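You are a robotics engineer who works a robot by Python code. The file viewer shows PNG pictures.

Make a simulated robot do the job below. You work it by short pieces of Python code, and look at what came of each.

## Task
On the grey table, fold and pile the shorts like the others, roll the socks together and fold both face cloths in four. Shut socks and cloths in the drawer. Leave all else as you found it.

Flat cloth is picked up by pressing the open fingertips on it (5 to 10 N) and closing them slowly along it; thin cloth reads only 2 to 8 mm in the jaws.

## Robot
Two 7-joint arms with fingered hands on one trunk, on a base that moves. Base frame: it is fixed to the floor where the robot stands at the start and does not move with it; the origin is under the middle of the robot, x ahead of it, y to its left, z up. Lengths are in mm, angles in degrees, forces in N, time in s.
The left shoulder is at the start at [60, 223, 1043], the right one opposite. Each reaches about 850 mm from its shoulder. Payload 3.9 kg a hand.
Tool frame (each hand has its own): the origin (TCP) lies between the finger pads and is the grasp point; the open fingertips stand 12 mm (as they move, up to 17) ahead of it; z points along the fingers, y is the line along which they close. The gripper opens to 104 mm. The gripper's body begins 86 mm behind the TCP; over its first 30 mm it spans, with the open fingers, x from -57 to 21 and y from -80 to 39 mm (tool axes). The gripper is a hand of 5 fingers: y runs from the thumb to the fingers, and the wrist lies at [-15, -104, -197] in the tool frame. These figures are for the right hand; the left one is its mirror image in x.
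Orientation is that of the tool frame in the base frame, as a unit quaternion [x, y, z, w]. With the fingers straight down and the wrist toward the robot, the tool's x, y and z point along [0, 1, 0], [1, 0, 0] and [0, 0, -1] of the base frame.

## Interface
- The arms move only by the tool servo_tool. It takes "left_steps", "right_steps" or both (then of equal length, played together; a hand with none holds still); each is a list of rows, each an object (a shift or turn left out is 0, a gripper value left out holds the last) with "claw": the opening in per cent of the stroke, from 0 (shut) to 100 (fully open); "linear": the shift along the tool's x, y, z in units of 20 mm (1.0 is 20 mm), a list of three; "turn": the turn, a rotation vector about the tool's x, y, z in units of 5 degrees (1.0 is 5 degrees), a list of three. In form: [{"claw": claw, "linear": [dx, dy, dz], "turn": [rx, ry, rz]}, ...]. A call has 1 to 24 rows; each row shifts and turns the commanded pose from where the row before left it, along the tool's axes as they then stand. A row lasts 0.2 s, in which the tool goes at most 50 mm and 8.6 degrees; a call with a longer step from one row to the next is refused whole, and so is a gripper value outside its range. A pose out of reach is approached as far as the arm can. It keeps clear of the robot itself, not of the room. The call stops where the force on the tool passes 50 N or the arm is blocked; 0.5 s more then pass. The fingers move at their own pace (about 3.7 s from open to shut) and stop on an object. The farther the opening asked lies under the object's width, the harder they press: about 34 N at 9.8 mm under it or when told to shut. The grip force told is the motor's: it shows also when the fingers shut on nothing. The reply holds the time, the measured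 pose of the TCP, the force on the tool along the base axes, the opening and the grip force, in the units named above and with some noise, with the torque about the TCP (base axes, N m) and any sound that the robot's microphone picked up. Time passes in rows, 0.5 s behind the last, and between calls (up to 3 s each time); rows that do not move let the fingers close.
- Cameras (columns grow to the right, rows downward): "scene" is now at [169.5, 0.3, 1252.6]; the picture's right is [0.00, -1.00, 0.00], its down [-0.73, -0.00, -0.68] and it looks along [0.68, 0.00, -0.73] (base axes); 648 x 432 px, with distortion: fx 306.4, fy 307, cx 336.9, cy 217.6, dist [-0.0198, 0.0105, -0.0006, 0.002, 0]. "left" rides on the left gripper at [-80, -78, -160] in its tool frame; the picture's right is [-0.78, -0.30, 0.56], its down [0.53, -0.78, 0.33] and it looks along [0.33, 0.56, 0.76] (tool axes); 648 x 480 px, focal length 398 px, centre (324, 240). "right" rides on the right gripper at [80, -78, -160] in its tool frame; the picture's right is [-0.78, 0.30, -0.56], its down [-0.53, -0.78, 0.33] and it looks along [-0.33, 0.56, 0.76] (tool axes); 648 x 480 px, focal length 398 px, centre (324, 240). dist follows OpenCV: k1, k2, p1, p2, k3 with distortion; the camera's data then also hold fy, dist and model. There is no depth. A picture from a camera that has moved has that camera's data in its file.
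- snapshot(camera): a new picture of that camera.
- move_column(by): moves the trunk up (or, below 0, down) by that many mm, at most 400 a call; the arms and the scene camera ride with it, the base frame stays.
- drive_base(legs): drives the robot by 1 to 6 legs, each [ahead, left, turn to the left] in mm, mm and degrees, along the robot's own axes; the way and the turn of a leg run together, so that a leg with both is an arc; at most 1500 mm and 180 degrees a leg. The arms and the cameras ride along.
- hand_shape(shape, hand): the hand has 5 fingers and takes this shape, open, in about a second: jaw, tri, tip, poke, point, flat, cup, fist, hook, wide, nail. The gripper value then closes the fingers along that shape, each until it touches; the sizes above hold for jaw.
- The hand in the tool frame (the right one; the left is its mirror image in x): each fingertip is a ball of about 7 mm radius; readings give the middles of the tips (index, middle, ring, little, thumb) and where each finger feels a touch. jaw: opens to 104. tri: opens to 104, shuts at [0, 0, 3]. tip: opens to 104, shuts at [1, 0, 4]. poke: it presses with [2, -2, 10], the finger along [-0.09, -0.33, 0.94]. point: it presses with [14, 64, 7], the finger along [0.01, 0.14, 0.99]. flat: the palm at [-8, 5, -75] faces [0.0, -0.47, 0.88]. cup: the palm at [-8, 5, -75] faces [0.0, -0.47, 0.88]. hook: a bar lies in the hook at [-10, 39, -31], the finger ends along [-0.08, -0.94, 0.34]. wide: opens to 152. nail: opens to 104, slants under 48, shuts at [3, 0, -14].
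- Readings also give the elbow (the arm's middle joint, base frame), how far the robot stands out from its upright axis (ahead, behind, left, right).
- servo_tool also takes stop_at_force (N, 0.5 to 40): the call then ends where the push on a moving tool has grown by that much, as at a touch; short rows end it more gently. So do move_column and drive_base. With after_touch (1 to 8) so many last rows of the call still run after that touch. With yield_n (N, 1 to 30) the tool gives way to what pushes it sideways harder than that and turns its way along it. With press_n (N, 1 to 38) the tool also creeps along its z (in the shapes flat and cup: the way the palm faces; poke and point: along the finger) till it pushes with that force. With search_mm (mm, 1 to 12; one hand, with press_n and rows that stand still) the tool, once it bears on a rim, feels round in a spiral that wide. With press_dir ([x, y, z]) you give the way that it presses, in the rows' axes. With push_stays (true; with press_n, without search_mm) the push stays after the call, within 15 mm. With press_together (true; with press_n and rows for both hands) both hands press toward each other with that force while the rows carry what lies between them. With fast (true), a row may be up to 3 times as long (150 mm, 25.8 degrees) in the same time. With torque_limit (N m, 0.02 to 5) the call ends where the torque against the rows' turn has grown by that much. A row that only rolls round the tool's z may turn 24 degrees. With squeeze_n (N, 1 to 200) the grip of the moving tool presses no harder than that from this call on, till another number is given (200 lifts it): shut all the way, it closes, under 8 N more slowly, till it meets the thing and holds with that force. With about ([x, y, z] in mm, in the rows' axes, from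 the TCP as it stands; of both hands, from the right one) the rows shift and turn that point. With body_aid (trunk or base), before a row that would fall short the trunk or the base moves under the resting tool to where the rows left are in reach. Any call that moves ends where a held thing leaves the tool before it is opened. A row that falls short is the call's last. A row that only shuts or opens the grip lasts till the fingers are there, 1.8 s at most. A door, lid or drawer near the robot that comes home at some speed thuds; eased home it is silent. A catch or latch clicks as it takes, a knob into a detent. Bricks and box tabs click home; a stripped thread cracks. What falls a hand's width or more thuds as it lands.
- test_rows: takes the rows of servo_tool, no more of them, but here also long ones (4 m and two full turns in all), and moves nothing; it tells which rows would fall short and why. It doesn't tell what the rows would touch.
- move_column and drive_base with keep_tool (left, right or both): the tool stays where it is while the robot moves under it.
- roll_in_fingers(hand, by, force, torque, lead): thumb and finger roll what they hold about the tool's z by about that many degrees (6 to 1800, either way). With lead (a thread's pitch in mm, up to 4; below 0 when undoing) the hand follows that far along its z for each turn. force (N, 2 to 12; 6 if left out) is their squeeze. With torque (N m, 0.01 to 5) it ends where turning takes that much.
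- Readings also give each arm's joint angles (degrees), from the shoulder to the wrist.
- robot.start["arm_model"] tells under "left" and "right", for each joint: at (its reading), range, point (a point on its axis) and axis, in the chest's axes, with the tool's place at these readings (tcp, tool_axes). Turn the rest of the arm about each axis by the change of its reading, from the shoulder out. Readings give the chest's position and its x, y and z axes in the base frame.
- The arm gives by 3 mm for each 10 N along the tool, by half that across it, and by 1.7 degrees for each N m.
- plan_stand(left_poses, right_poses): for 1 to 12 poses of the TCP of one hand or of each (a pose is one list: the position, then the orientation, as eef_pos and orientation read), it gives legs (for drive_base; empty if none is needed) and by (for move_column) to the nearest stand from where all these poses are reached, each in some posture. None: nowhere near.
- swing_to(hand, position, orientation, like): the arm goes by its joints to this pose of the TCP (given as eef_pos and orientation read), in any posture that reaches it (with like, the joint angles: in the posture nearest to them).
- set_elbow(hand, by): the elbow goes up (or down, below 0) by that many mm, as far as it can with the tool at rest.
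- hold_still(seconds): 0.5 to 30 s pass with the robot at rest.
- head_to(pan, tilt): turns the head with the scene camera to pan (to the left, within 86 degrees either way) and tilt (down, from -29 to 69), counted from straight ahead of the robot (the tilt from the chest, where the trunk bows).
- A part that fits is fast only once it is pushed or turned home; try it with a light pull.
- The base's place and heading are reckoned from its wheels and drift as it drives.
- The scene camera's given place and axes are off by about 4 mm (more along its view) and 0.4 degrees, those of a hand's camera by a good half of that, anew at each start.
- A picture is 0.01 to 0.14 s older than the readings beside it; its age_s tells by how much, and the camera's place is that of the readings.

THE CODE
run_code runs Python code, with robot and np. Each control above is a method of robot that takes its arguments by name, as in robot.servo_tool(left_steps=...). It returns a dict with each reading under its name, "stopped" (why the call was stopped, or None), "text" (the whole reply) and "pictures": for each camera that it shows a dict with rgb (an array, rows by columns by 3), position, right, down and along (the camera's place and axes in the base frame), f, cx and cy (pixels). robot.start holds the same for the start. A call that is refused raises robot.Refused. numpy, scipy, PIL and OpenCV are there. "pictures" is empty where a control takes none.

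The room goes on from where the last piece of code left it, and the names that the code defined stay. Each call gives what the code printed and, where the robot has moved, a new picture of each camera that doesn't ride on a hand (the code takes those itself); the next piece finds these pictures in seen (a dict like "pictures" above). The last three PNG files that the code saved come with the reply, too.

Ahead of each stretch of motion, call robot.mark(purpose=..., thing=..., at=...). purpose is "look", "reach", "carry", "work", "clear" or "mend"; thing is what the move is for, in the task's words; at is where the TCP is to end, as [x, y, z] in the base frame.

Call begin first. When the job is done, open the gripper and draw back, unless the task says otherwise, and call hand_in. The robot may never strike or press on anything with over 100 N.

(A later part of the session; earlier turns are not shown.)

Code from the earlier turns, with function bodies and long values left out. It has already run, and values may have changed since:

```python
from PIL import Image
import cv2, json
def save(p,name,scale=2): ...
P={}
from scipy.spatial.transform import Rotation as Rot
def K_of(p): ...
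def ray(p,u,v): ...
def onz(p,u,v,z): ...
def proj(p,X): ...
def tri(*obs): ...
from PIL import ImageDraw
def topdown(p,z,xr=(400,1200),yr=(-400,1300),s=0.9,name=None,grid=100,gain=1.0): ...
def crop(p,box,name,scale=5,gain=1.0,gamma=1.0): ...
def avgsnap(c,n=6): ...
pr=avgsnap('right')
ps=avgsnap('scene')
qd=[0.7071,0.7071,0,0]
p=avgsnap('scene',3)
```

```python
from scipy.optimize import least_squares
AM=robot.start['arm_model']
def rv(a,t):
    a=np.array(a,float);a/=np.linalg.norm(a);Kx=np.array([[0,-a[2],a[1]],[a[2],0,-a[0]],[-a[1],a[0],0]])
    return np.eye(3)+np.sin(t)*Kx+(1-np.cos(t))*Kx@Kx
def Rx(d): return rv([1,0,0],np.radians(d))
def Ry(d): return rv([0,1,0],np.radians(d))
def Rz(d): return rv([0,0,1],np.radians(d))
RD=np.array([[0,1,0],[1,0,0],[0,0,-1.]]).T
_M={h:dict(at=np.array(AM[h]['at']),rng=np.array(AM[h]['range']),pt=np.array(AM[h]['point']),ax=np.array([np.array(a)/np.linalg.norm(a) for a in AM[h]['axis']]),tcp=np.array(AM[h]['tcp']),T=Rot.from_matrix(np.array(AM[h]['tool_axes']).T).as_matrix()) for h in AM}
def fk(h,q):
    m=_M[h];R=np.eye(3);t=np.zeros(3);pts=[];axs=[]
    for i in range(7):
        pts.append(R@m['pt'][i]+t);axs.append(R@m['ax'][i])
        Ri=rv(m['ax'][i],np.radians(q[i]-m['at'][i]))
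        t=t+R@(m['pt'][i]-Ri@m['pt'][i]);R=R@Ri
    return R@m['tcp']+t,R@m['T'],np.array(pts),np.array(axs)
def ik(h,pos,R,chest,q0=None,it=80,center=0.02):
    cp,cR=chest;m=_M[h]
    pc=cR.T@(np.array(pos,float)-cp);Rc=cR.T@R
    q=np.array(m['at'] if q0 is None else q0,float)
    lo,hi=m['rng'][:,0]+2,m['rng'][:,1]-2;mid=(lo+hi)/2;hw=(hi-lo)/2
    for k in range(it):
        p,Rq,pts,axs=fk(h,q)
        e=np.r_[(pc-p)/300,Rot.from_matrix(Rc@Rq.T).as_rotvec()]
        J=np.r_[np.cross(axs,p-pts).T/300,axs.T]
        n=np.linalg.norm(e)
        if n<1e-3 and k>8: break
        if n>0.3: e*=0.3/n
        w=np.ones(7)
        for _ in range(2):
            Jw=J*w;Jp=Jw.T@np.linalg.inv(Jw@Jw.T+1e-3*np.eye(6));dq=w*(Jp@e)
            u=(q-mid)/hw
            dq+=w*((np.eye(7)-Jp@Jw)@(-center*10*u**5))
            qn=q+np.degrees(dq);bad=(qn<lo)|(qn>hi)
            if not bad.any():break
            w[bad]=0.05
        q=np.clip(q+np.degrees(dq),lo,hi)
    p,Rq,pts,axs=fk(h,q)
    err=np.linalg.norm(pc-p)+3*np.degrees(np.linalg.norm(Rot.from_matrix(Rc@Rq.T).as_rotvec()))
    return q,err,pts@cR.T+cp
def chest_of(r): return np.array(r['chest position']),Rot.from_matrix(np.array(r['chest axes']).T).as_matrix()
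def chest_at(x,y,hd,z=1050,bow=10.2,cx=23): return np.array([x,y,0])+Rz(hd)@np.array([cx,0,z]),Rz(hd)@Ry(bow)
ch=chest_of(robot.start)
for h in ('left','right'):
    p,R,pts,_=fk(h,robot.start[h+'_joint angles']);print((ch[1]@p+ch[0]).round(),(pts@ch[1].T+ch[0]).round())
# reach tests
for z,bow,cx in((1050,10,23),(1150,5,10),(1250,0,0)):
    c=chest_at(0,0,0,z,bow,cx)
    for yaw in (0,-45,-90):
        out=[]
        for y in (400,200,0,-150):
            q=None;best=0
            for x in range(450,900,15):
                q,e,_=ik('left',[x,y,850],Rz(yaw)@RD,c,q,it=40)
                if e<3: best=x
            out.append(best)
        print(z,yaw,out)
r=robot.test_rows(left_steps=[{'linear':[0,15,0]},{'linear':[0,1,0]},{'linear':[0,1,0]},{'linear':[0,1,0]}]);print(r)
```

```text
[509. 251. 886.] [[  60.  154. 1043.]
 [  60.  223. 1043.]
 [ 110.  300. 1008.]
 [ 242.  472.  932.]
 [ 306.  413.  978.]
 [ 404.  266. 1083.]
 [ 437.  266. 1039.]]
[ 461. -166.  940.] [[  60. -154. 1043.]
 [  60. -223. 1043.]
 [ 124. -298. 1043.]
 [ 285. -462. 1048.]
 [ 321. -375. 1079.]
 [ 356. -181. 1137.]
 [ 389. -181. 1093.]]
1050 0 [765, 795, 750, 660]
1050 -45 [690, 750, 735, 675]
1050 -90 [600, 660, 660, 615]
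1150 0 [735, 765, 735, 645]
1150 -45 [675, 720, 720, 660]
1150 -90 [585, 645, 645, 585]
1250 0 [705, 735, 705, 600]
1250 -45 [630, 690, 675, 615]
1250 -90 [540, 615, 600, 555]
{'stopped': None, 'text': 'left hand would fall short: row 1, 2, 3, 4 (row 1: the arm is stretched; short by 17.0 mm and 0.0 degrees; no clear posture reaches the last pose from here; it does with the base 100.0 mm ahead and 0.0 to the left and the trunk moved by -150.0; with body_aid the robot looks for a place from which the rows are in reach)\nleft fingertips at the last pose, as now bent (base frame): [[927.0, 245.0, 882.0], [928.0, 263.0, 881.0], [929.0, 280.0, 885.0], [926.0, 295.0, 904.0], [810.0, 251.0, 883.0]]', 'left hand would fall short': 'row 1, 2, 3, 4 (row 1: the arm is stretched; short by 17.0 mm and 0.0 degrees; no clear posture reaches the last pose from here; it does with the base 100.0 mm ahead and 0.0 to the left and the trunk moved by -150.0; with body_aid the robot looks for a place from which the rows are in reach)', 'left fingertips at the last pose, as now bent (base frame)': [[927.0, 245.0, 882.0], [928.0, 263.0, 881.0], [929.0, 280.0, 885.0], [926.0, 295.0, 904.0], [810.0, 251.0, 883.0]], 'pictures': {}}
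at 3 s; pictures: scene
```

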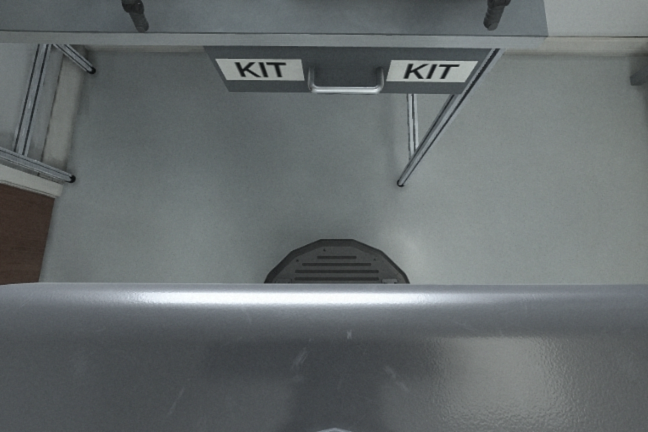

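```python
print('door handle',[ (lambda o,d:(o+d*(Y-o[1])/d[1]).round())(*ray(P['sceneL'],u/2,v/2)) for u,v,Y in [(120,218,1200),(35,258,1150),(430,600,1190),(258,298,1165)]])
print('wall foot',[onz(P['down'],u/2,v/2,0).round() for u,v in [(108,400),(80,560),(150,250),(145,358),(800,368)]])
robot.mark(purpose='reach',thing='shorts',at=[510,251,1084])
r=robot.move_column(by=200)
print(r['text'])
r=robot.head_to(pan=20,tilt=48)
S=r
p=avgsnap('scene',4); P['hi']=p
print({k:v for k,v in p.items() if k!='rgb'})
crop(p,(0,0,648,432),'a.png',2,1.3,0.8)
topdown(p,843,name='b.png',gain=1.3)
```

```text
door handle [array([ 391., 1200., 1005.]), array([ 275., 1150., 1005.]), array([ 463., 1190.,  -28.]), array([ 482., 1165.,  839.])]
wall foot [array([ 438., 1176.,    0.]), array([ 113., 1174.,    0.]), array([ 774., 1144.,    0.]), array([ 529., 1114.,    0.]), array([ 508., -260.,    0.])]
t: 5.9
left_eef_pos: [510.5, 250.1, 1083.6]
left_orientation: [0.706, 0.708, 0.0, 0.001]
left_force: [0.2, -0.1, -0.1]
left_moment: [0.02, 0.02, -0.01]
left_opening: 103.7
left_finger_force: 0.1
left_shape: jaw
left_fingertips: [[-6.5, 58.3, 2.5], [11.0, 59.2, 4.1], [27.2, 60.6, 0.1], [43.5, 56.3, -19.4], [-0.2, -58.9, 2.3]]
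left_joint angles: [52.4, 42.6, -32.6, 109.7, 44.0, -96.5, 37.3]
left_elbow: [218.0, 437.0, 1115.0]
right_eef_pos: [463.0, -166.1, 1137.7]
right_orientation: [0.707, 0.707, -0.002, -0.001]
right_force: [0.1, 0.0, 0.1]
right_moment: [0.02, 0.03, 0.0]
right_opening: 103.7
right_finger_force: 0.2
right_shape: jaw
right_fingertips: [[5.4, 58.3, 2.8], [-10.4, 58.6, 3.9], [-28.2, 58.7, -0.5], [-43.1, 57.1, -18.5], [-0.3, -58.5, 2.3]]
right_joint angles: [86.8, 46.9, -69.8, 118.2, -118.3, 93.0, -114.3]
right_elbow: [248.0, -449.0, 1247.0]
trunk travel left (down, up): [-369.0, 23.0]
robot x, y, heading: [-1.4, -0.7, 0.2]
stands out: [590.0, 320.0, 520.0, 520.0]
chest position: [-27.3, 0.2, 1253.8]
chest axes: [[1.0, 0.0, -0.0042], [0.0, 1.0, -0.0002], [0.0042, 0.0002, 1.0]]
head pan, tilt: [0.1, 68.8]
{'position': array([  68.3,   27.5, 1462.4]), 'right': array([ 0.3429, -0.9394, -0.0013]), 'down': array([-0.7007, -0.2549, -0.6664]), 'along': array([ 0.6256,  0.2294, -0.7456]), 'f': 306.4, 'cx': 336.9, 'cy': 217.6, 'fy': 307.0, 'dist': array([-0.0198,  0.0105, -0.0006,  0.002 ,  0.    ]), 'model': 'radial', 'age_s': 0.119}
at 7 s; pictures: scene, a.png, b.png
```

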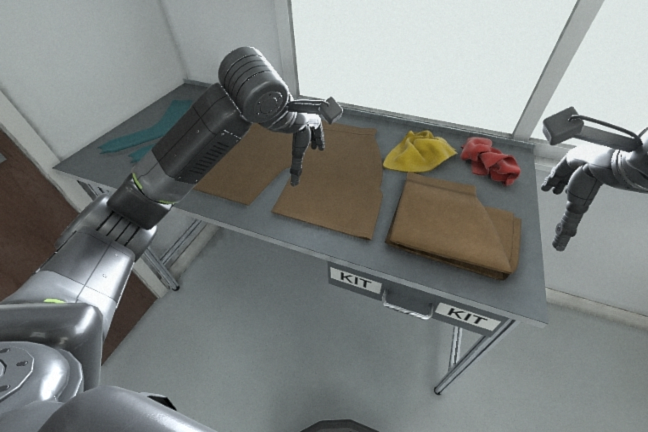

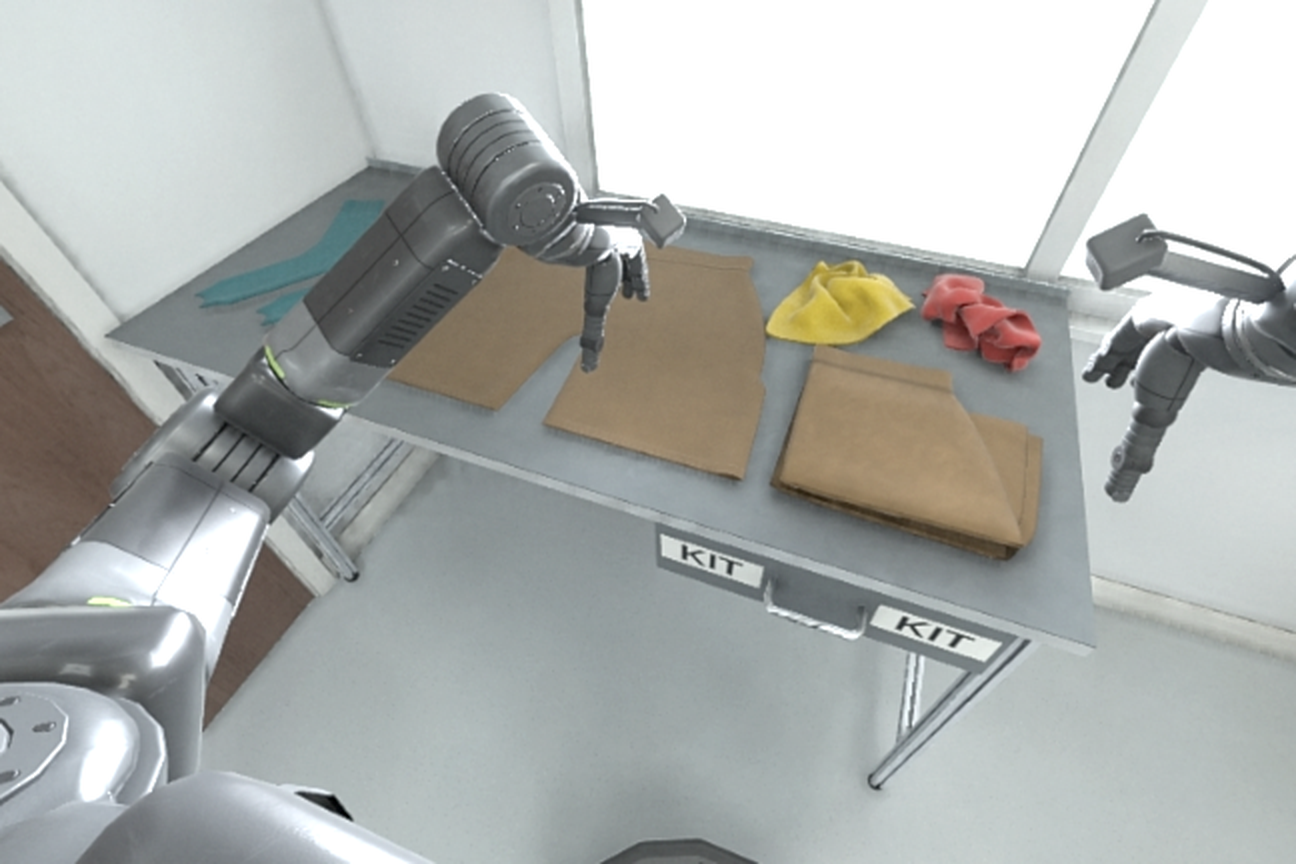

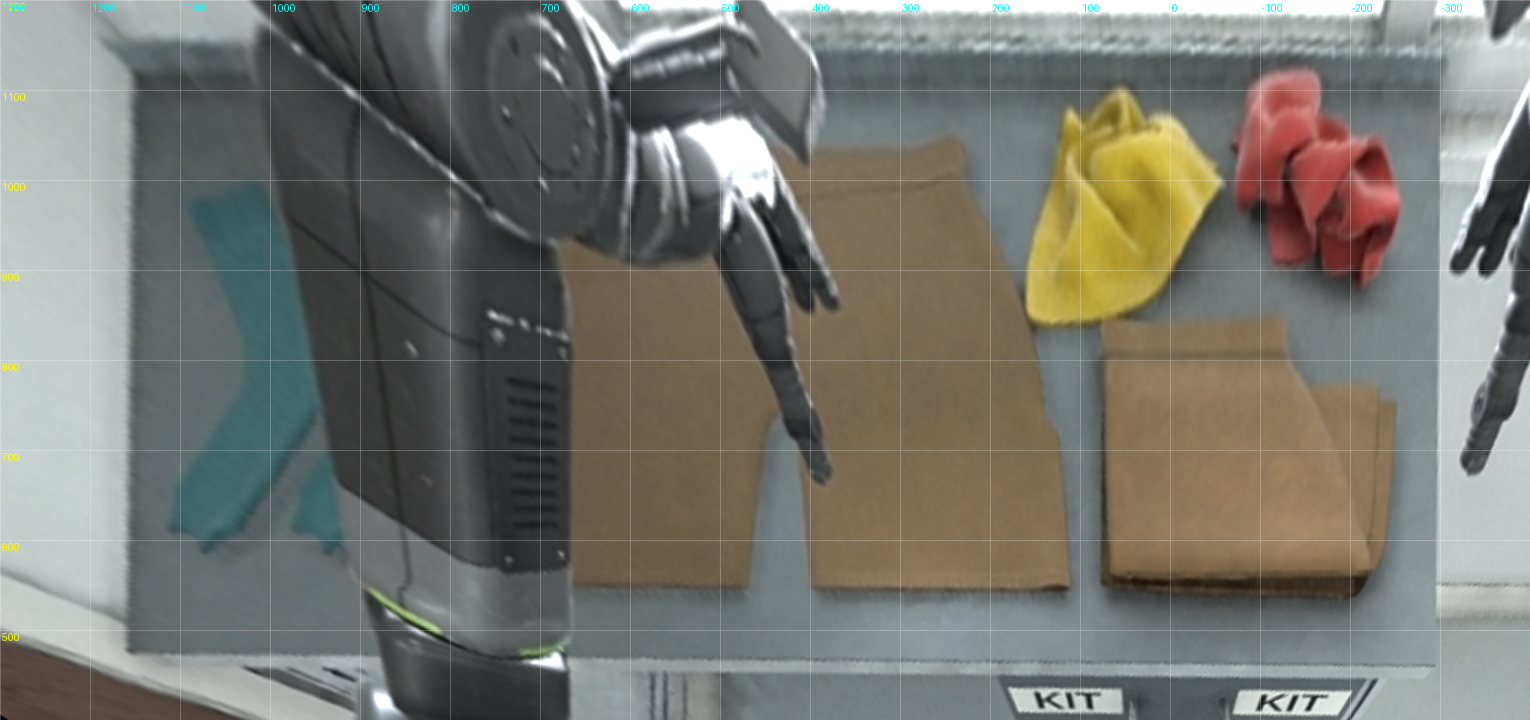

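```python
def chest_col(x,y,hd,z):
    f=(1254-z)/204
    return chest_at(x,y,hd,z,0.2+10*f,-26+50*f)
def segd(a,b,c,d):
    t=np.linspace(0,1,12)[:,None];A=a+(b-a)*t;B=c+(d-c)*t
    return np.linalg.norm(A[:,None]-B[None],axis=2).min()
def caps(h,pts,pos,R):
    s=1 if h=='right' else -1;pos=np.array(pos,float)
    cam=pos+R@np.array([80*s,-78,-160]);kn=pos+R@np.array([-17*s,0,-90])
    return [(pts[1],pts[3],58),(pts[3],pts[5],52),(pts[5],pts[6],55),(pts[6],kn,42),(kn,pos,45),(pts[6],cam,32)]
def clear2(cl,cr): return min(segd(a,b,c,d)-r1-r2 for a,b,r1 in cl for c,d,r2 in cr)
RL=Rz(-90)@RD; RR=Rz(90)@RD
for z in (1254,1180):
  for tilt in (15,30):
    for by in (560,480,400,320,240,160):
        c=chest_col(305,by,0,z);out=[]
        for pl,pr in (([590,730,850],[985,600,860]),([590,150,860],[985,275,870])):
            ql,el,ptl=ik('left',pl,RL,c,S['left_joint angles']);Rr=Ry(-tilt)@RR
            qr,er,ptr=ik('right',pr,Rr,c,S['right_joint angles'])
            out.append((round(el),round(er),round(clear2(caps('left',ptl,pl,RL),caps('right',ptr,pr,Rr))),ptl[3].round().tolist(),ql.round().astype(int).tolist(),qr.round().astype(int).tolist()))
        print(z,tilt,by,out[0],'\n             ',out[1])
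```

```text
1254 15 560 (0, 87, 260, [393.0, 1049.0, 1077.0], [19, 57, -46, 118, 79, -60, -50], [78, -9, -145, 16, -162, -43, -106]) 
              (249, 65, 80, [588.0, 648.0, 1127.0], [66, -21, -109, 51, 75, -41, 7], [76, 17, -145, 9, -162, -66, -125])
1254 15 480 (0, 108, 260, [359.0, 997.0, 1116.0], [10, 66, -36, 114, 92, -60, -66], [78, -15, -145, 16, -162, -37, -102]) 
              (42, 61, 24, [577.0, 567.0, 1107.0], [61, -21, -98, 61, 67, -45, -2], [77, 11, -145, 11, -162, -61, -120])
1254 15 400 (0, 137, 260, [337.0, 933.0, 1148.0], [1, 73, -26, 106, 104, -62, -82], [77, -21, -145, 16, -162, -32, -98]) 
              (0, 64, 37, [555.0, 553.0, 1040.0], [48, -9, -81, 80, 50, -59, -8], [78, 5, -145, 14, -162, -56, -115])
1254 15 320 (0, 179, 252, [327.0, 859.0, 1166.0], [-6, 76, -18, 94, 113, -67, -97], [82, -21, -140, 38, -102, 3, -170]) 
              (0, 72, 70, [547.0, 550.0, 1021.0], [44, 5, -77, 96, 50, -63, -9], [79, -2, -145, 16, -162, -50, -111])
1254 15 240 (0, 243, 260, [333.0, 779.0, 1169.0], [-2, 76, -19, 78, 118, -76, -110], [78, -21, -132, 33, -106, 7, -170]) 
              (0, 85, 99, [524.0, 543.0, 1013.0], [40, 17, -72, 107, 52, -65, -14], [79, -8, -145, 17, -162, -44, -106])
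1254 15 160 (0, 330, 260, [359.0, 692.0, 1153.0], [13, 72, -27, 56, 115, -89, -122], [76, -21, -128, 30, -109, 10, -170]) 
              (0, 106, 117, [490.0, 532.0, 1018.0], [35, 30, -65, 115, 57, -65, -22], [79, -15, -145, 17, -162, -38, -101])
1254 30 560 (0, 29, 233, [393.0, 1049.0, 1077.0], [19, 57, -46, 118, 79, -60, -50], [78, -8, -145, 22, -162, -29, -121]) 
              (249, 10, 81, [588.0, 648.0, 1127.0], [66, -21, -109, 51, 75, -41, 7], [77, 19, -144, 15, -161, -56, -139])
1254 30 480 (0, 56, 233, [359.0, 997.0, 1116.0], [10, 66, -36, 114, 92, -60, -66], [77, -15, -145, 20, -162, -24, -116]) 
              (42, 0, 53, [577.0, 567.0, 1107.0], [61, -21, -98, 61, 67, -45, -2], [81, 15, -145, 25, -162, -46, -136])
1254 30 400 (0, 88, 233, [337.0, 933.0, 1148.0], [1, 73, -26, 106, 104, -62, -82], [75, -21, -145, 18, -162, -20, -113]) 
              (0, 14, 72, [555.0, 553.0, 1040.0], [48, -9, -81, 80, 50, -59, -8], [83, 10, -143, 31, -162, -37, -131])
1254 30 320 (0, 142, 233, [327.0, 859.0, 1166.0], [-6, 76, -18, 94, 113, -67, -97], [76, -21, -132, 31, -121, 4, -170]) 
              (0, 7, 91, [547.0, 550.0, 1021.0], [44, 5, -77, 96, 50, -63, -9], [82, 2, -145, 31, -162, -32, -127])
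1254 30 240 (0, 229, 233, [333.0, 779.0, 1169.0], [-2, 76, -19, 78, 118, -76, -110], [74, -21, -131, 27, -121, 6, -170]) 
              (0, 27, 97, [524.0, 543.0, 1013.0], [40, 17, -72, 107, 52, -65, -14], [80, -7, -145, 24, -162, -29, -121])
1254 30 160 (0, 316, 233, [359.0, 692.0, 1153.0], [13, 72, -27, 56, 115, -89, -122], [72, -21, -123, 25, -128, 10, -170]) 
              (0, 53, 105, [490.0, 532.0, 1018.0], [35, 30, -65, 115, 57, -65, -22], [78, -15, -145, 21, -162, -25, -116])
1180 15 560 (0, 84, 260, [409.0, 1065.0, 1027.0], [24, 61, -39, 130, 83, -67, -41], [93, -7, -145, 26, -162, -45, -101]) 
              (264, 66, 42, [622.0, 648.0, 1092.0], [78, -21, -109, 59, 82, -48, 15], [86, 18, -145, 8, -162, -74, -120])
1180 15 480 (0, 98, 260, [366.0, 1016.0, 1086.0], [11, 75, -26, 125, 98, -62, -59], [91, -15, -145, 22, -162, -41, -96]) 
              (20, 71, -34, [615.0, 567.0, 1072.0], [73, -21, -94, 72, 67, -51, 7], [84, 10, -145, 5, -162, -75, -114])
1180 15 400 (0, 118, 260, [353.0, 950.0, 1170.0], [-6, 90, -16, 116, 118, -55, -82], [90, -21, -145, 20, -162, -37, -91]) 
              (0, 80, 45, [594.0, 550.0, 990.0], [57, -9, -79, 90, 52, -68, 1], [95, 9, -145, 30, -162, -55, -112])
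1180 15 320 (0, 153, 260, [355.0, 868.0, 1214.0], [1, 98, -29, 104, 135, -57, -103], [90, -21, -145, 21, -162, -30, -89]) 
              (0, 80, 81, [588.0, 544.0, 969.0], [53, 4, -75, 106, 52, -72, 0], [96, 2, -145, 31, -162, -49, -107])
1180 15 240 (0, 228, 260, [341.0, 791.0, 1189.0], [34, 94, -59, 89, 134, -71, -112], [94, -20, -130, 40, -93, 12, -170]) 
              (0, 85, 107, [567.0, 538.0, 958.0], [49, 17, -69, 117, 55, -75, -4], [94, -7, -145, 27, -162, -46, -101])
1180 15 160 (0, 322, 260, [354.0, 710.0, 1162.0], [5, 89, -25, 69, 132, -84, -121], [87, -21, -112, 31, -116, 18, -170]) 
              (0, 98, 122, [530.0, 532.0, 960.0], [44, 30, -62, 126, 61, -75, -11], [93, -14, -145, 23, -162, -42, -95])
1180 30 560 (0, 22, 233, [409.0, 1065.0, 1027.0], [24, 61, -39, 130, 83, -67, -41], [98, -3, -145, 45, -162, -23, -117]) 
              (264, 30, 71, [622.0, 648.0, 1092.0], [78, -21, -109, 59, 82, -48, 15], [98, 28, -145, 41, -162, -48, -139])
1180 30 480 (0, 48, 233, [366.0, 1016.0, 1086.0], [11, 75, -26, 125, 98, -62, -59], [94, -13, -145, 35, -162, -22, -110]) 
              (20, 25, 67, [615.0, 567.0, 1072.0], [73, -21, -94, 72, 67, -51, 7], [101, 24, -145, 52, -162, -37, -136])
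1180 30 400 (0, 74, 233, [353.0, 950.0, 1170.0], [-6, 90, -16, 116, 118, -55, -82], [91, -21, -145, 27, -162, -21, -105]) 
              (0, 14, 88, [594.0, 550.0, 990.0], [57, -9, -79, 90, 52, -68, 1], [102, 16, -145, 55, -162, -29, -131])
1180 30 320 (0, 132, 233, [355.0, 868.0, 1214.0], [1, 98, -29, 104, 135, -57, -103], [89, -21, -145, 25, -162, -16, -104]) 
              (0, 36, 117, [588.0, 544.0, 969.0], [53, 4, -75, 106, 52, -72, 0], [101, 8, -144, 52, -162, -25, -119])
1180 30 240 (0, 204, 233, [341.0, 791.0, 1189.0], [34, 94, -59, 89, 134, -71, -112], [87, -21, -130, 34, -114, 10, -170]) 
              (0, 23, 125, [567.0, 538.0, 958.0], [49, 17, -69, 117, 55, -75, -4], [100, -2, -145, 47, -162, -23, -117])
1180 30 160 (0, 302, 233, [354.0, 710.0, 1162.0], [5, 89, -25, 69, 132, -84, -121], [84, -21, -125, 30, -119, 13, -170]) 
              (0, 47, 123, [530.0, 532.0, 960.0], [44, 30, -62, 126, 61, -75, -11], [96, -12, -145, 37, -162, -23, -110])
at 7 s; pictures: none, as the robot has not moved
```

```python
qm=np.array([50,40,-40,100,50,-90,30.])
for z in (1254,):
 for hd in (0,15,30):
  for yaw,tilt in ((90,25),(60,20),(60,0)):
    Rr=Rz(yaw)@RD@Ry(tilt)
    s=[]
    for by in (560,480,400,320,240,160):
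        c=chest_col(305,by,hd,z);out=[]
        for pl,pr in (([590,730,850],[985,600,860]),([590,150,860],[985,275,870])):
            ql,el,ptl=ik('left',pl,RL,c,qm,it=50)
            qr,er,ptr=ik('right',pr,Rr,c,qm,it=50)
            out.append((round(el),round(er),round(clear2(caps('left',ptl,pl,RL),caps('right',ptr,pr,Rr)))))
        s.append((by,out))
    print(z,hd,yaw,tilt,Rr[:,2].round(2),s)
```

```text
1254 0 90 25 [-0.42  0.   -0.91] [(560, [(0, 166, 288), (263, 166, 94)]), (480, [(0, 185, 296), (42, 154, 21)]), (400, [(0, 210, 300), (0, 150, 29)]), (320, [(0, 243, 290), (0, 152, 60)]), (240, [(0, 295, 290), (0, 163, 97)]), (160, [(0, 363, 290), (0, 181, 127)])]
1254 0 60 20 [-0.3   0.17 -0.94] [(560, [(0, 94, 283), (263, 102, 81)]), (480, [(0, 113, 297), (42, 86, 17)]), (400, [(0, 140, 296), (0, 79, 27)]), (320, [(0, 179, 290), (0, 81, 59)]), (240, [(0, 242, 290), (0, 90, 93)]), (160, [(0, 320, 290), (0, 109, 119)])]
1254 0 60 0 [ 0.  0. -1.] [(560, [(0, 47, 245), (263, 41, 77)]), (480, [(0, 71, 245), (42, 28, 7)]), (400, [(0, 105, 245), (0, 24, 15)]), (320, [(0, 165, 245), (0, 29, 50)]), (240, [(0, 244, 245), (0, 43, 79)]), (160, [(0, 346, 245), (0, 67, 100)])]
1254 15 90 25 [-0.42  0.   -0.91] [(560, [(0, 115, 292), (356, 119, 108)]), (480, [(0, 133, 318), (254, 105, 96)]), (400, [(0, 159, 318), (2, 99, 33)]), (320, [(0, 191, 318), (0, 101, 63)]), (240, [(0, 231, 309), (0, 111, 98)]), (160, [(0, 276, 297), (0, 129, 132)])]
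1254 15 60 20 [-0.3   0.17 -0.94] [(560, [(0, 42, 288), (356, 56, 95)]), (480, [(0, 60, 308), (254, 38, 86)]), (400, [(0, 87, 308), (2, 29, 30)]), (320, [(0, 122, 308), (0, 29, 61)]), (240, [(0, 165, 304), (0, 38, 94)]), (160, [(0, 213, 291), (0, 56, 128)])]
1254 15 60 0 [ 0.  0. -1.] [(560, [(0, 0, 245), (356, 0, 73)]), (480, [(0, 18, 245), (254, 0, 59)]), (400, [(0, 50, 245), (2, 0, 39)]), (320, [(0, 92, 245), (0, 0, 68)]), (240, [(0, 140, 245), (0, 0, 91)]), (160, [(0, 198, 245), (0, 13, 111)])]
1254 30 90 25 [-0.42  0.   -0.91] [(560, [(0, 65, 285), (515, 80, 129)]), (480, [(0, 82, 318), (314, 63, 110)]), (400, [(0, 107, 318), (167, 54, 108)]), (320, [(0, 139, 318), (0, 54, 59)]), (240, [(0, 178, 318), (0, 62, 96)]), (160, [(23, 223, 318), (0, 78, 132)])]
1254 30 60 20 [-0.3   0.17 -0.94] [(560, [(0, 0, 300), (515, 20, 111)]), (480, [(0, 9, 308), (314, 0, 94)]), (400, [(0, 34, 308), (167, 0, 86)]), (320, [(0, 68, 308), (0, 0, 72)]), (240, [(0, 110, 308), (0, 0, 104)]), (160, [(23, 158, 308), (0, 4, 127)])]
1254 30 60 0 [ 0.  0. -1.] [(560, [(0, 0, 245), (515, 0, 71)]), (480, [(0, 0, 245), (314, 0, 76)]), (400, [(0, 0, 245), (167, 0, 85)]), (320, [(0, 36, 245), (0, 0, 96)]), (240, [(0, 84, 245), (0, 0, 118)]), (160, [(23, 139, 245), (0, 0, 136)])]
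at 7 s; pictures: none, as the robot has not moved
```

```python
for bx,hd in ((320,12),(330,10),(330,0)):
  for yaw,tilt in ((90,-25),(75,-20),(60,-15)):
    Rr=Rz(yaw)@RD@Ry(tilt)
    s=[]
    for by in (560,500,400,340,280):
        c=chest_col(bx,by,hd,1254);out=[]
        for pl,pr in (([590,730,850],[985,600,860]),([590,150,860],[985,275,870])):
            ql,el,ptl=ik('left',pl,RL,c,qm,it=50)
            qr,er,ptr=ik('right',pr,Rr,c,qm,it=50)
            out.append((round(el),round(er),round(qr[3]),round(clear2(caps('left',ptl,pl,RL),caps('right',ptr,pr,Rr)))))
        s.append((by,out[0] if by>450 else out[1]))
    print(bx,hd,yaw,tilt,s)
c=chest_col(320,520,12,1254)
Rr=Rz(75)@RD@Ry(-20)
print(ik('right',[985,600,860],Rr,c,qm)[0].round(),ik('right',[985,600,860],Rr,c,S['right_joint angles'])[:2])
print(ik('left',[590,730,850],RL,c,S['left_joint angles']))
```

```text
320 12 90 -25 [(560, (0, 0, 46, 241)), (500, (0, 0, 34, 241)), (400, (0, 0, 57, 61)), (340, (0, 0, 56, 82)), (280, (0, 0, 53, 98))]
320 12 75 -20 [(560, (0, 0, 49, 215)), (500, (0, 0, 37, 215)), (400, (0, 0, 61, 61)), (340, (0, 0, 60, 79)), (280, (0, 0, 56, 95))]
320 12 60 -15 [(560, (0, 0, 49, 202)), (500, (0, 0, 37, 202)), (400, (0, 0, 64, 57)), (340, (0, 0, 62, 73)), (280, (0, 0, 57, 88))]
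330 10 90 -25 [(560, (0, 0, 47, 241)), (500, (0, 0, 35, 241)), (400, (0, 0, 58, 62)), (340, (0, 0, 57, 82)), (280, (0, 0, 53, 99))]
330 10 75 -20 [(560, (0, 0, 49, 215)), (500, (0, 0, 38, 215)), (400, (0, 0, 62, 62)), (340, (0, 0, 61, 79)), (280, (0, 0, 56, 96))]
330 10 60 -15 [(560, (0, 0, 50, 202)), (500, (0, 0, 38, 202)), (400, (0, 0, 64, 58)), (340, (0, 0, 62, 74)), (280, (0, 0, 58, 90))]
330 0 90 -25 [(560, (0, 1, 15, 241)), (500, (0, 19, 14, 241)), (400, (0, 0, 39, 36)), (340, (0, 0, 38, 60)), (280, (0, 0, 31, 78))]
330 0 75 -20 [(560, (0, 0, 23, 215)), (500, (0, 16, 15, 215)), (400, (0, 0, 45, 37)), (340, (0, 0, 43, 60)), (280, (0, 0, 36, 75))]
330 0 60 -15 [(560, (0, 0, 25, 202)), (500, (0, 15, 15, 202)), (400, (0, 0, 48, 35)), (340, (0, 0, 45, 55)), (280, (0, 0, 38, 70))]
[ 60.   8. -59.  41.  62. -43. -48.] (array([  87.58186973,    3.58754743, -145.        ,   44.28627979,
       -162.        ,  -13.78550417,  -84.80480473]), np.float64(88.8410123449875))
(array([ 27.44533953,  48.97446235, -49.85666536, 110.5610882 ,
        83.12473916, -69.77344847, -60.44855597]), np.float64(0.0085506456793648), array([[ 299.86604831,  672.44520965, 1254.26735281],
       [ 285.40805954,  740.42474004, 1254.27014507],
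       [ 298.99229611,  819.12162886, 1197.05801168],
       [ 349.09137116,  996.45066669, 1059.02835899],
       [ 437.16432707,  953.26555972, 1046.75273387],
       [ 605.09048403,  834.48330892, 1047.27494422],
       [ 605.01928268,  801.36894962, 1003.29353748]]))
at 7 s; pictures: none, as the robot has not moved
```

```python
from scipy.interpolate import PchipInterpolator
from scipy.spatial.transform import Slerp
def upd(r):
    global S
    if 'left_eef_pos' in r: S=r
    return r
def pose(h): return np.array(S[h+'_eef_pos'],float),Rot.from_quat(S[h+'_orientation']).as_matrix()
def quat(R): return Rot.from_matrix(R).as_quat().round(5).tolist()
def brief(r=None):
    r=r or S
    print('t',r['t'],'stopped:',r['stopped'],'base',r.get('robot x, y, heading'),'chest',r.get('chest position'))
    for h in ('left','right'):
        print(' ',h,r[h+'_eef_pos'],'F',r[h+'_force'],'open',r[h+'_opening'],'grip',r[h+'_finger_force'],'q',np.round(r[h+'_joint angles']).astype(int).tolist(),'elb',r[h+'_elbow'])
    known=('eef_pos','orientation','_force','moment','opening','shape','fingertips','joint angles','elbow','trunk travel','robot x','stands out','chest','head pan','text','stopped','pictures')
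    for k,v in r.items():
        if k!='t' and not any(s in k for s in known): print('  ',k,':',v)
def drive_to(x,y,hd,**kw):
    bx,by,bh=S['robot x, y, heading'];d=(Rz(-bh)@np.array([x-bx,y-by,0]))[:2];th=np.radians(hd-bh)
    V=np.eye(2) if abs(th)<1e-4 else np.array([[np.sin(th),-(1-np.cos(th))],[1-np.cos(th),np.sin(th)]])/th
    a=np.linalg.solve(V,d)
    return upd(robot.drive_base(legs=[[float(a[0]),float(a[1]),float(hd-bh)]],**kw))
def plan(keys,v=40,w=7,start=None,ramp=1.5):
    """keys: {hand:[(pos,R[,claw]),...]} equal lengths. gives {hand:[(pos,R,claw)]} one per row"""
    hs=list(keys);K={}
    for h in hs:
        p0,R0=start[h] if start else pose(h);L=[(p0,R0,None)]
        for k in keys[h]:
            L.append((L[-1][0] if k[0] is None else np.array(k[0],float),L[-1][1] if k[1] is None else k[1],k[2] if len(k)>2 else None))
        K[h]=L
    n=len(K[hs[0]]);vs=np.broadcast_to(v,(n-1,))
    c=[max(0.05,max(max(np.linalg.norm(K[h][i+1][0]-K[h][i][0])/vs[i],np.degrees(Rot.from_matrix(K[h][i][1].T@K[h][i+1][1]).magnitude())/w) for h in hs)) for i in range(n-1)]
    t=np.r_[0,np.cumsum(c)]
    fp={h:PchipInterpolator(t,np.array([k[0] for k in K[h]])) for h in hs};fr={h:Slerp(t,Rot.from_matrix([k[1] for k in K[h]])) for h in hs}
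    td=np.linspace(0,t[-1],600);seg=np.clip(np.searchsorted(t,td[1:])-1,0,n-2);dc=np.zeros(599)
    for h in hs:
        Rd=fr[h](td);dc=np.maximum(dc,np.maximum(np.linalg.norm(np.diff(fp[h](td),axis=0),axis=1)/vs[seg],np.degrees((Rd[:-1].inv()*Rd[1:]).magnitude())/w))
    cc=np.r_[0,np.cumsum(dc+1e-9)]
    N=max(1,int(np.ceil(cc[-1])))
    while True:
        i=np.arange(N)+0.5;wt=np.minimum(1,np.minimum(i,N-i)/ramp)
        if wt.sum()>=cc[-1]:break
        N+=1
    ts=np.clip(np.interp(np.cumsum(wt)/wt.sum()*cc[-1],cc,td),0,t[-1]);ts[-1]=t[-1]
    out={}
    for h in hs:
        o=[];cl=None
        for tt in ts:
            j=min(n-1,max(1,int(np.searchsorted(t,tt))))
            for jj in range(1,j+1):
                if K[h][jj][2] is not None: cl=K[h][jj][2]
            o.append((fp[h](tt),fr[h](tt).as_matrix(),cl))
        out[h]=o
    return out
def rows_of(p,R,poses):
    rows=[]
    for p1,R1,cl in poses:
        row={'linear':(R.T@(p1-p)/20).round(4).tolist(),'turn':(np.degrees(Rot.from_matrix(R.T@R1).as_rotvec())/5).round(4).tolist()}
        if cl is not None: row['claw']=float(cl)
        rows.append(row);p,R=p1,R1
    return rows
def test(pl):
    N=len(next(iter(pl.values())));idx=sorted(set(np.linspace(0,N-1,min(N,24)).round().astype(int)))
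    r=robot.test_rows(**{h+'_steps':rows_of(*pose(h),[pl[h][i] for i in idx]) for h in pl})
    bad={k:v for k,v in r.items() if 'short' in k}
    return bad or r['text'].split('\n')[0]
def run(pl,**kw):
    N=len(next(iter(pl.values())));nc=int(np.ceil(N/24));cuts=np.linspace(0,N,nc+1).round().astype(int)
    for a,b in zip(cuts[:-1],cuts[1:]):
        st={}
        for h in pl:
            p,R=pose(h);ps=list(pl[h][a:b])
            if a>0:
                # spread the catch-up over the first rows
                dp=p-pl[h][a-1][0];dR=Rot.from_matrix(pl[h][a-1][1].T@R).as_rotvec()
                ps=[(q[0]+dp*max(0,1-(i+1)/4),q[1]@Rot.from_rotvec(dR*max(0,1-(i+1)/4)).as_matrix(),q[2]) for i,q in enumerate(ps)]
            st[h+'_steps']=rows_of(p,R,ps)
        r=upd(robot.servo_tool(**st,**kw))
        if r['stopped'] or any('short' in k for k in r): break
    return r
def go(keys,v=40,w=7,check=True,**kw):
    pl=plan(keys,v,w)
    if check:
        t=test(pl)
        if isinstance(t,dict): raise Exception(str(t))
    return run(pl,**kw)
def look(name='a.png',top='b.png',z=843,xr=(400,1200),yr=(-400,1300),s=0.9,n=4):
    global PS
    PS=avgsnap('scene',n)
    if name: crop(PS,(0,0,648,432),name,2,1.25,0.85)
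    if top: topdown(PS,z,xr,yr,s,name=top,gain=1.35,grid=100 if s<1.5 else 50)
    return PS
robot.mark(purpose='reach',thing='shorts',at=[772,860,1084])
r=drive_to(325,510,12); brief()
upd(robot.head_to(pan=-12,tilt=55))
look();
```

```text
t 10.7 stopped: None base [337.6, 520.9, 12.4] chest [310.6, 514.9, 1253.8]
  left [782.0, 874.5, 1085.2] F [0.1, -0.3, 0.0] open 103.7 grip 0.1 q [52, 43, -32, 110, 44, -97, 37] elb [457.0, 996.0, 1116.0]
  right [824.7, 457.1, 1138.9] F [0.3, 0.2, -0.1] open 103.7 grip 0.1 q [87, 47, -70, 118, -118, 93, -114] elb [677.0, 136.0, 1248.0]
at 12 s; pictures: scene, a.png, b.png
```

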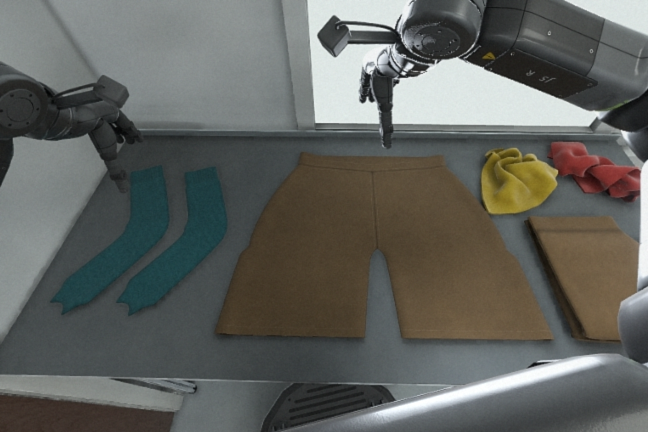

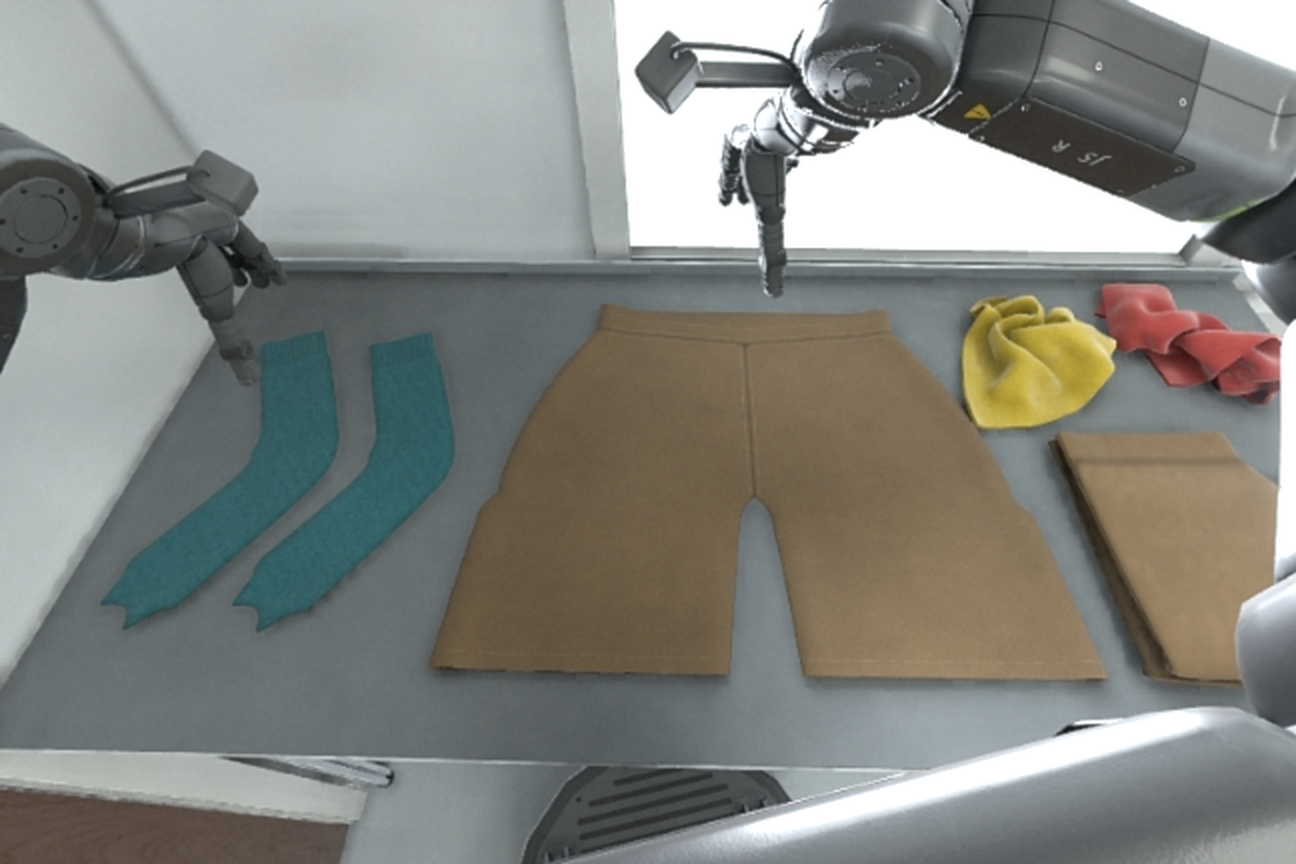

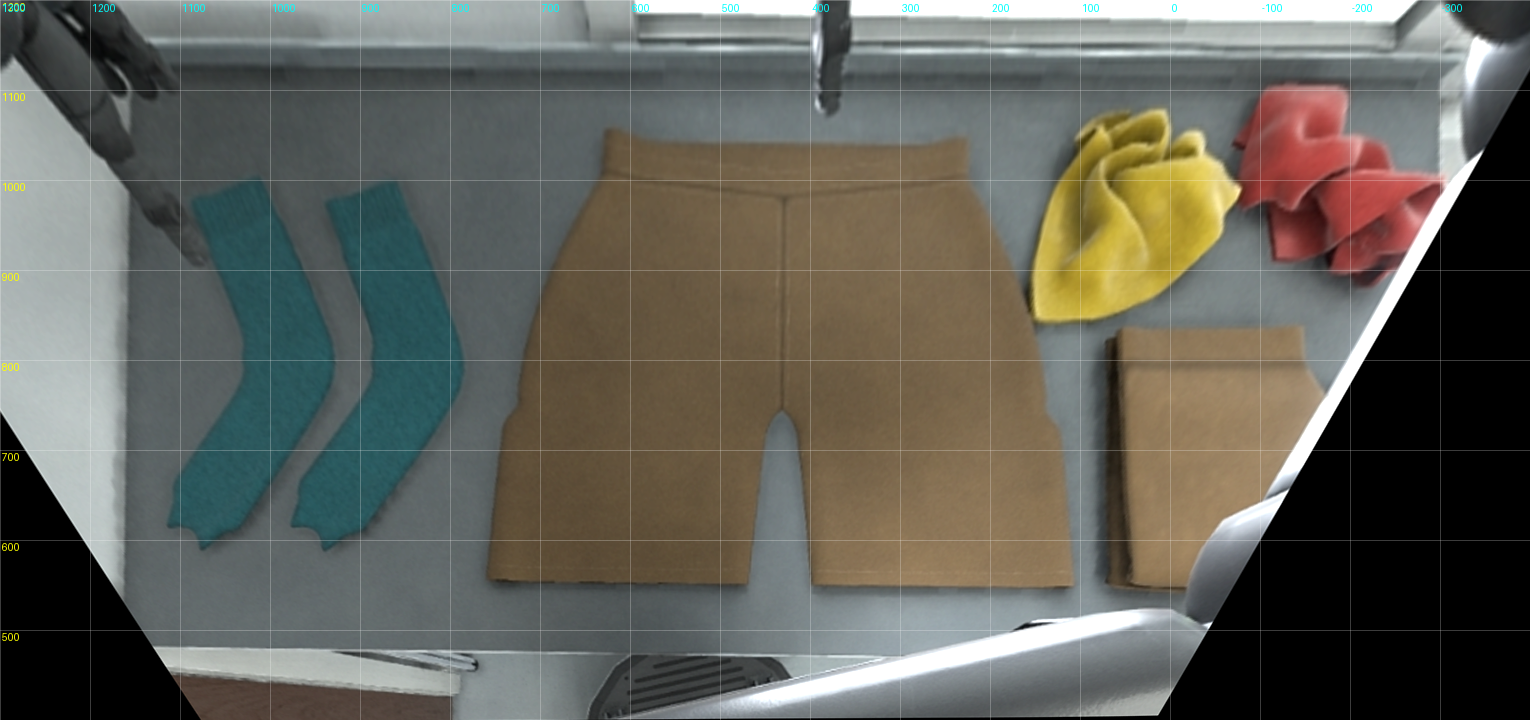

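```python
P['s1']=PS
pl_=avgsnap('left',3);pr_=avgsnap('right',3);P['l1']=pl_;P['r1']=pr_
crop(pl_,(0,0,648,480),'a.png',2,1.1,0.9);crop(pr_,(0,0,648,480),'b.png',2,1.3,0.85)
print(tri((P['s1'],603/2,304/2),(P['scene'],248/2,184/2),(P['left'],96/2,258/2)))
print(tri((P['s1'],745/2,344/2),(P['scene'],364/2,211/2),(P['left'],268/2,152/2)))
print(tri((P['s1'],886/2,311/2),(P['scene'],514/2,187/2)))
print(tri((P['s1'],1106/2,679/2),(P['scene'],551/2,437/2)))
print(tri((P['s1'],431/2,665/2),(P['sceneL'],447/2,329/2)))
crop(PS,(200,130,470,360),'c.png',5,1.5,0.9)
```

```text
(array([1034.3,  620.2,  863.5]), [1.4, 4.6, 4.4])
(array([969.8, 429.2, 851.8]), [1.0, 1.9, 1.0])
(array([1030.1,  230.8,  855.3]), [0.7, 0.7])
(array([547. , 111.8, 846.5]), [0.1, 0.1])
(array([554.8, 755.9, 847.3]), [1.7, 1.7])
at 12 s; pictures: a.png, b.png, c.png
```

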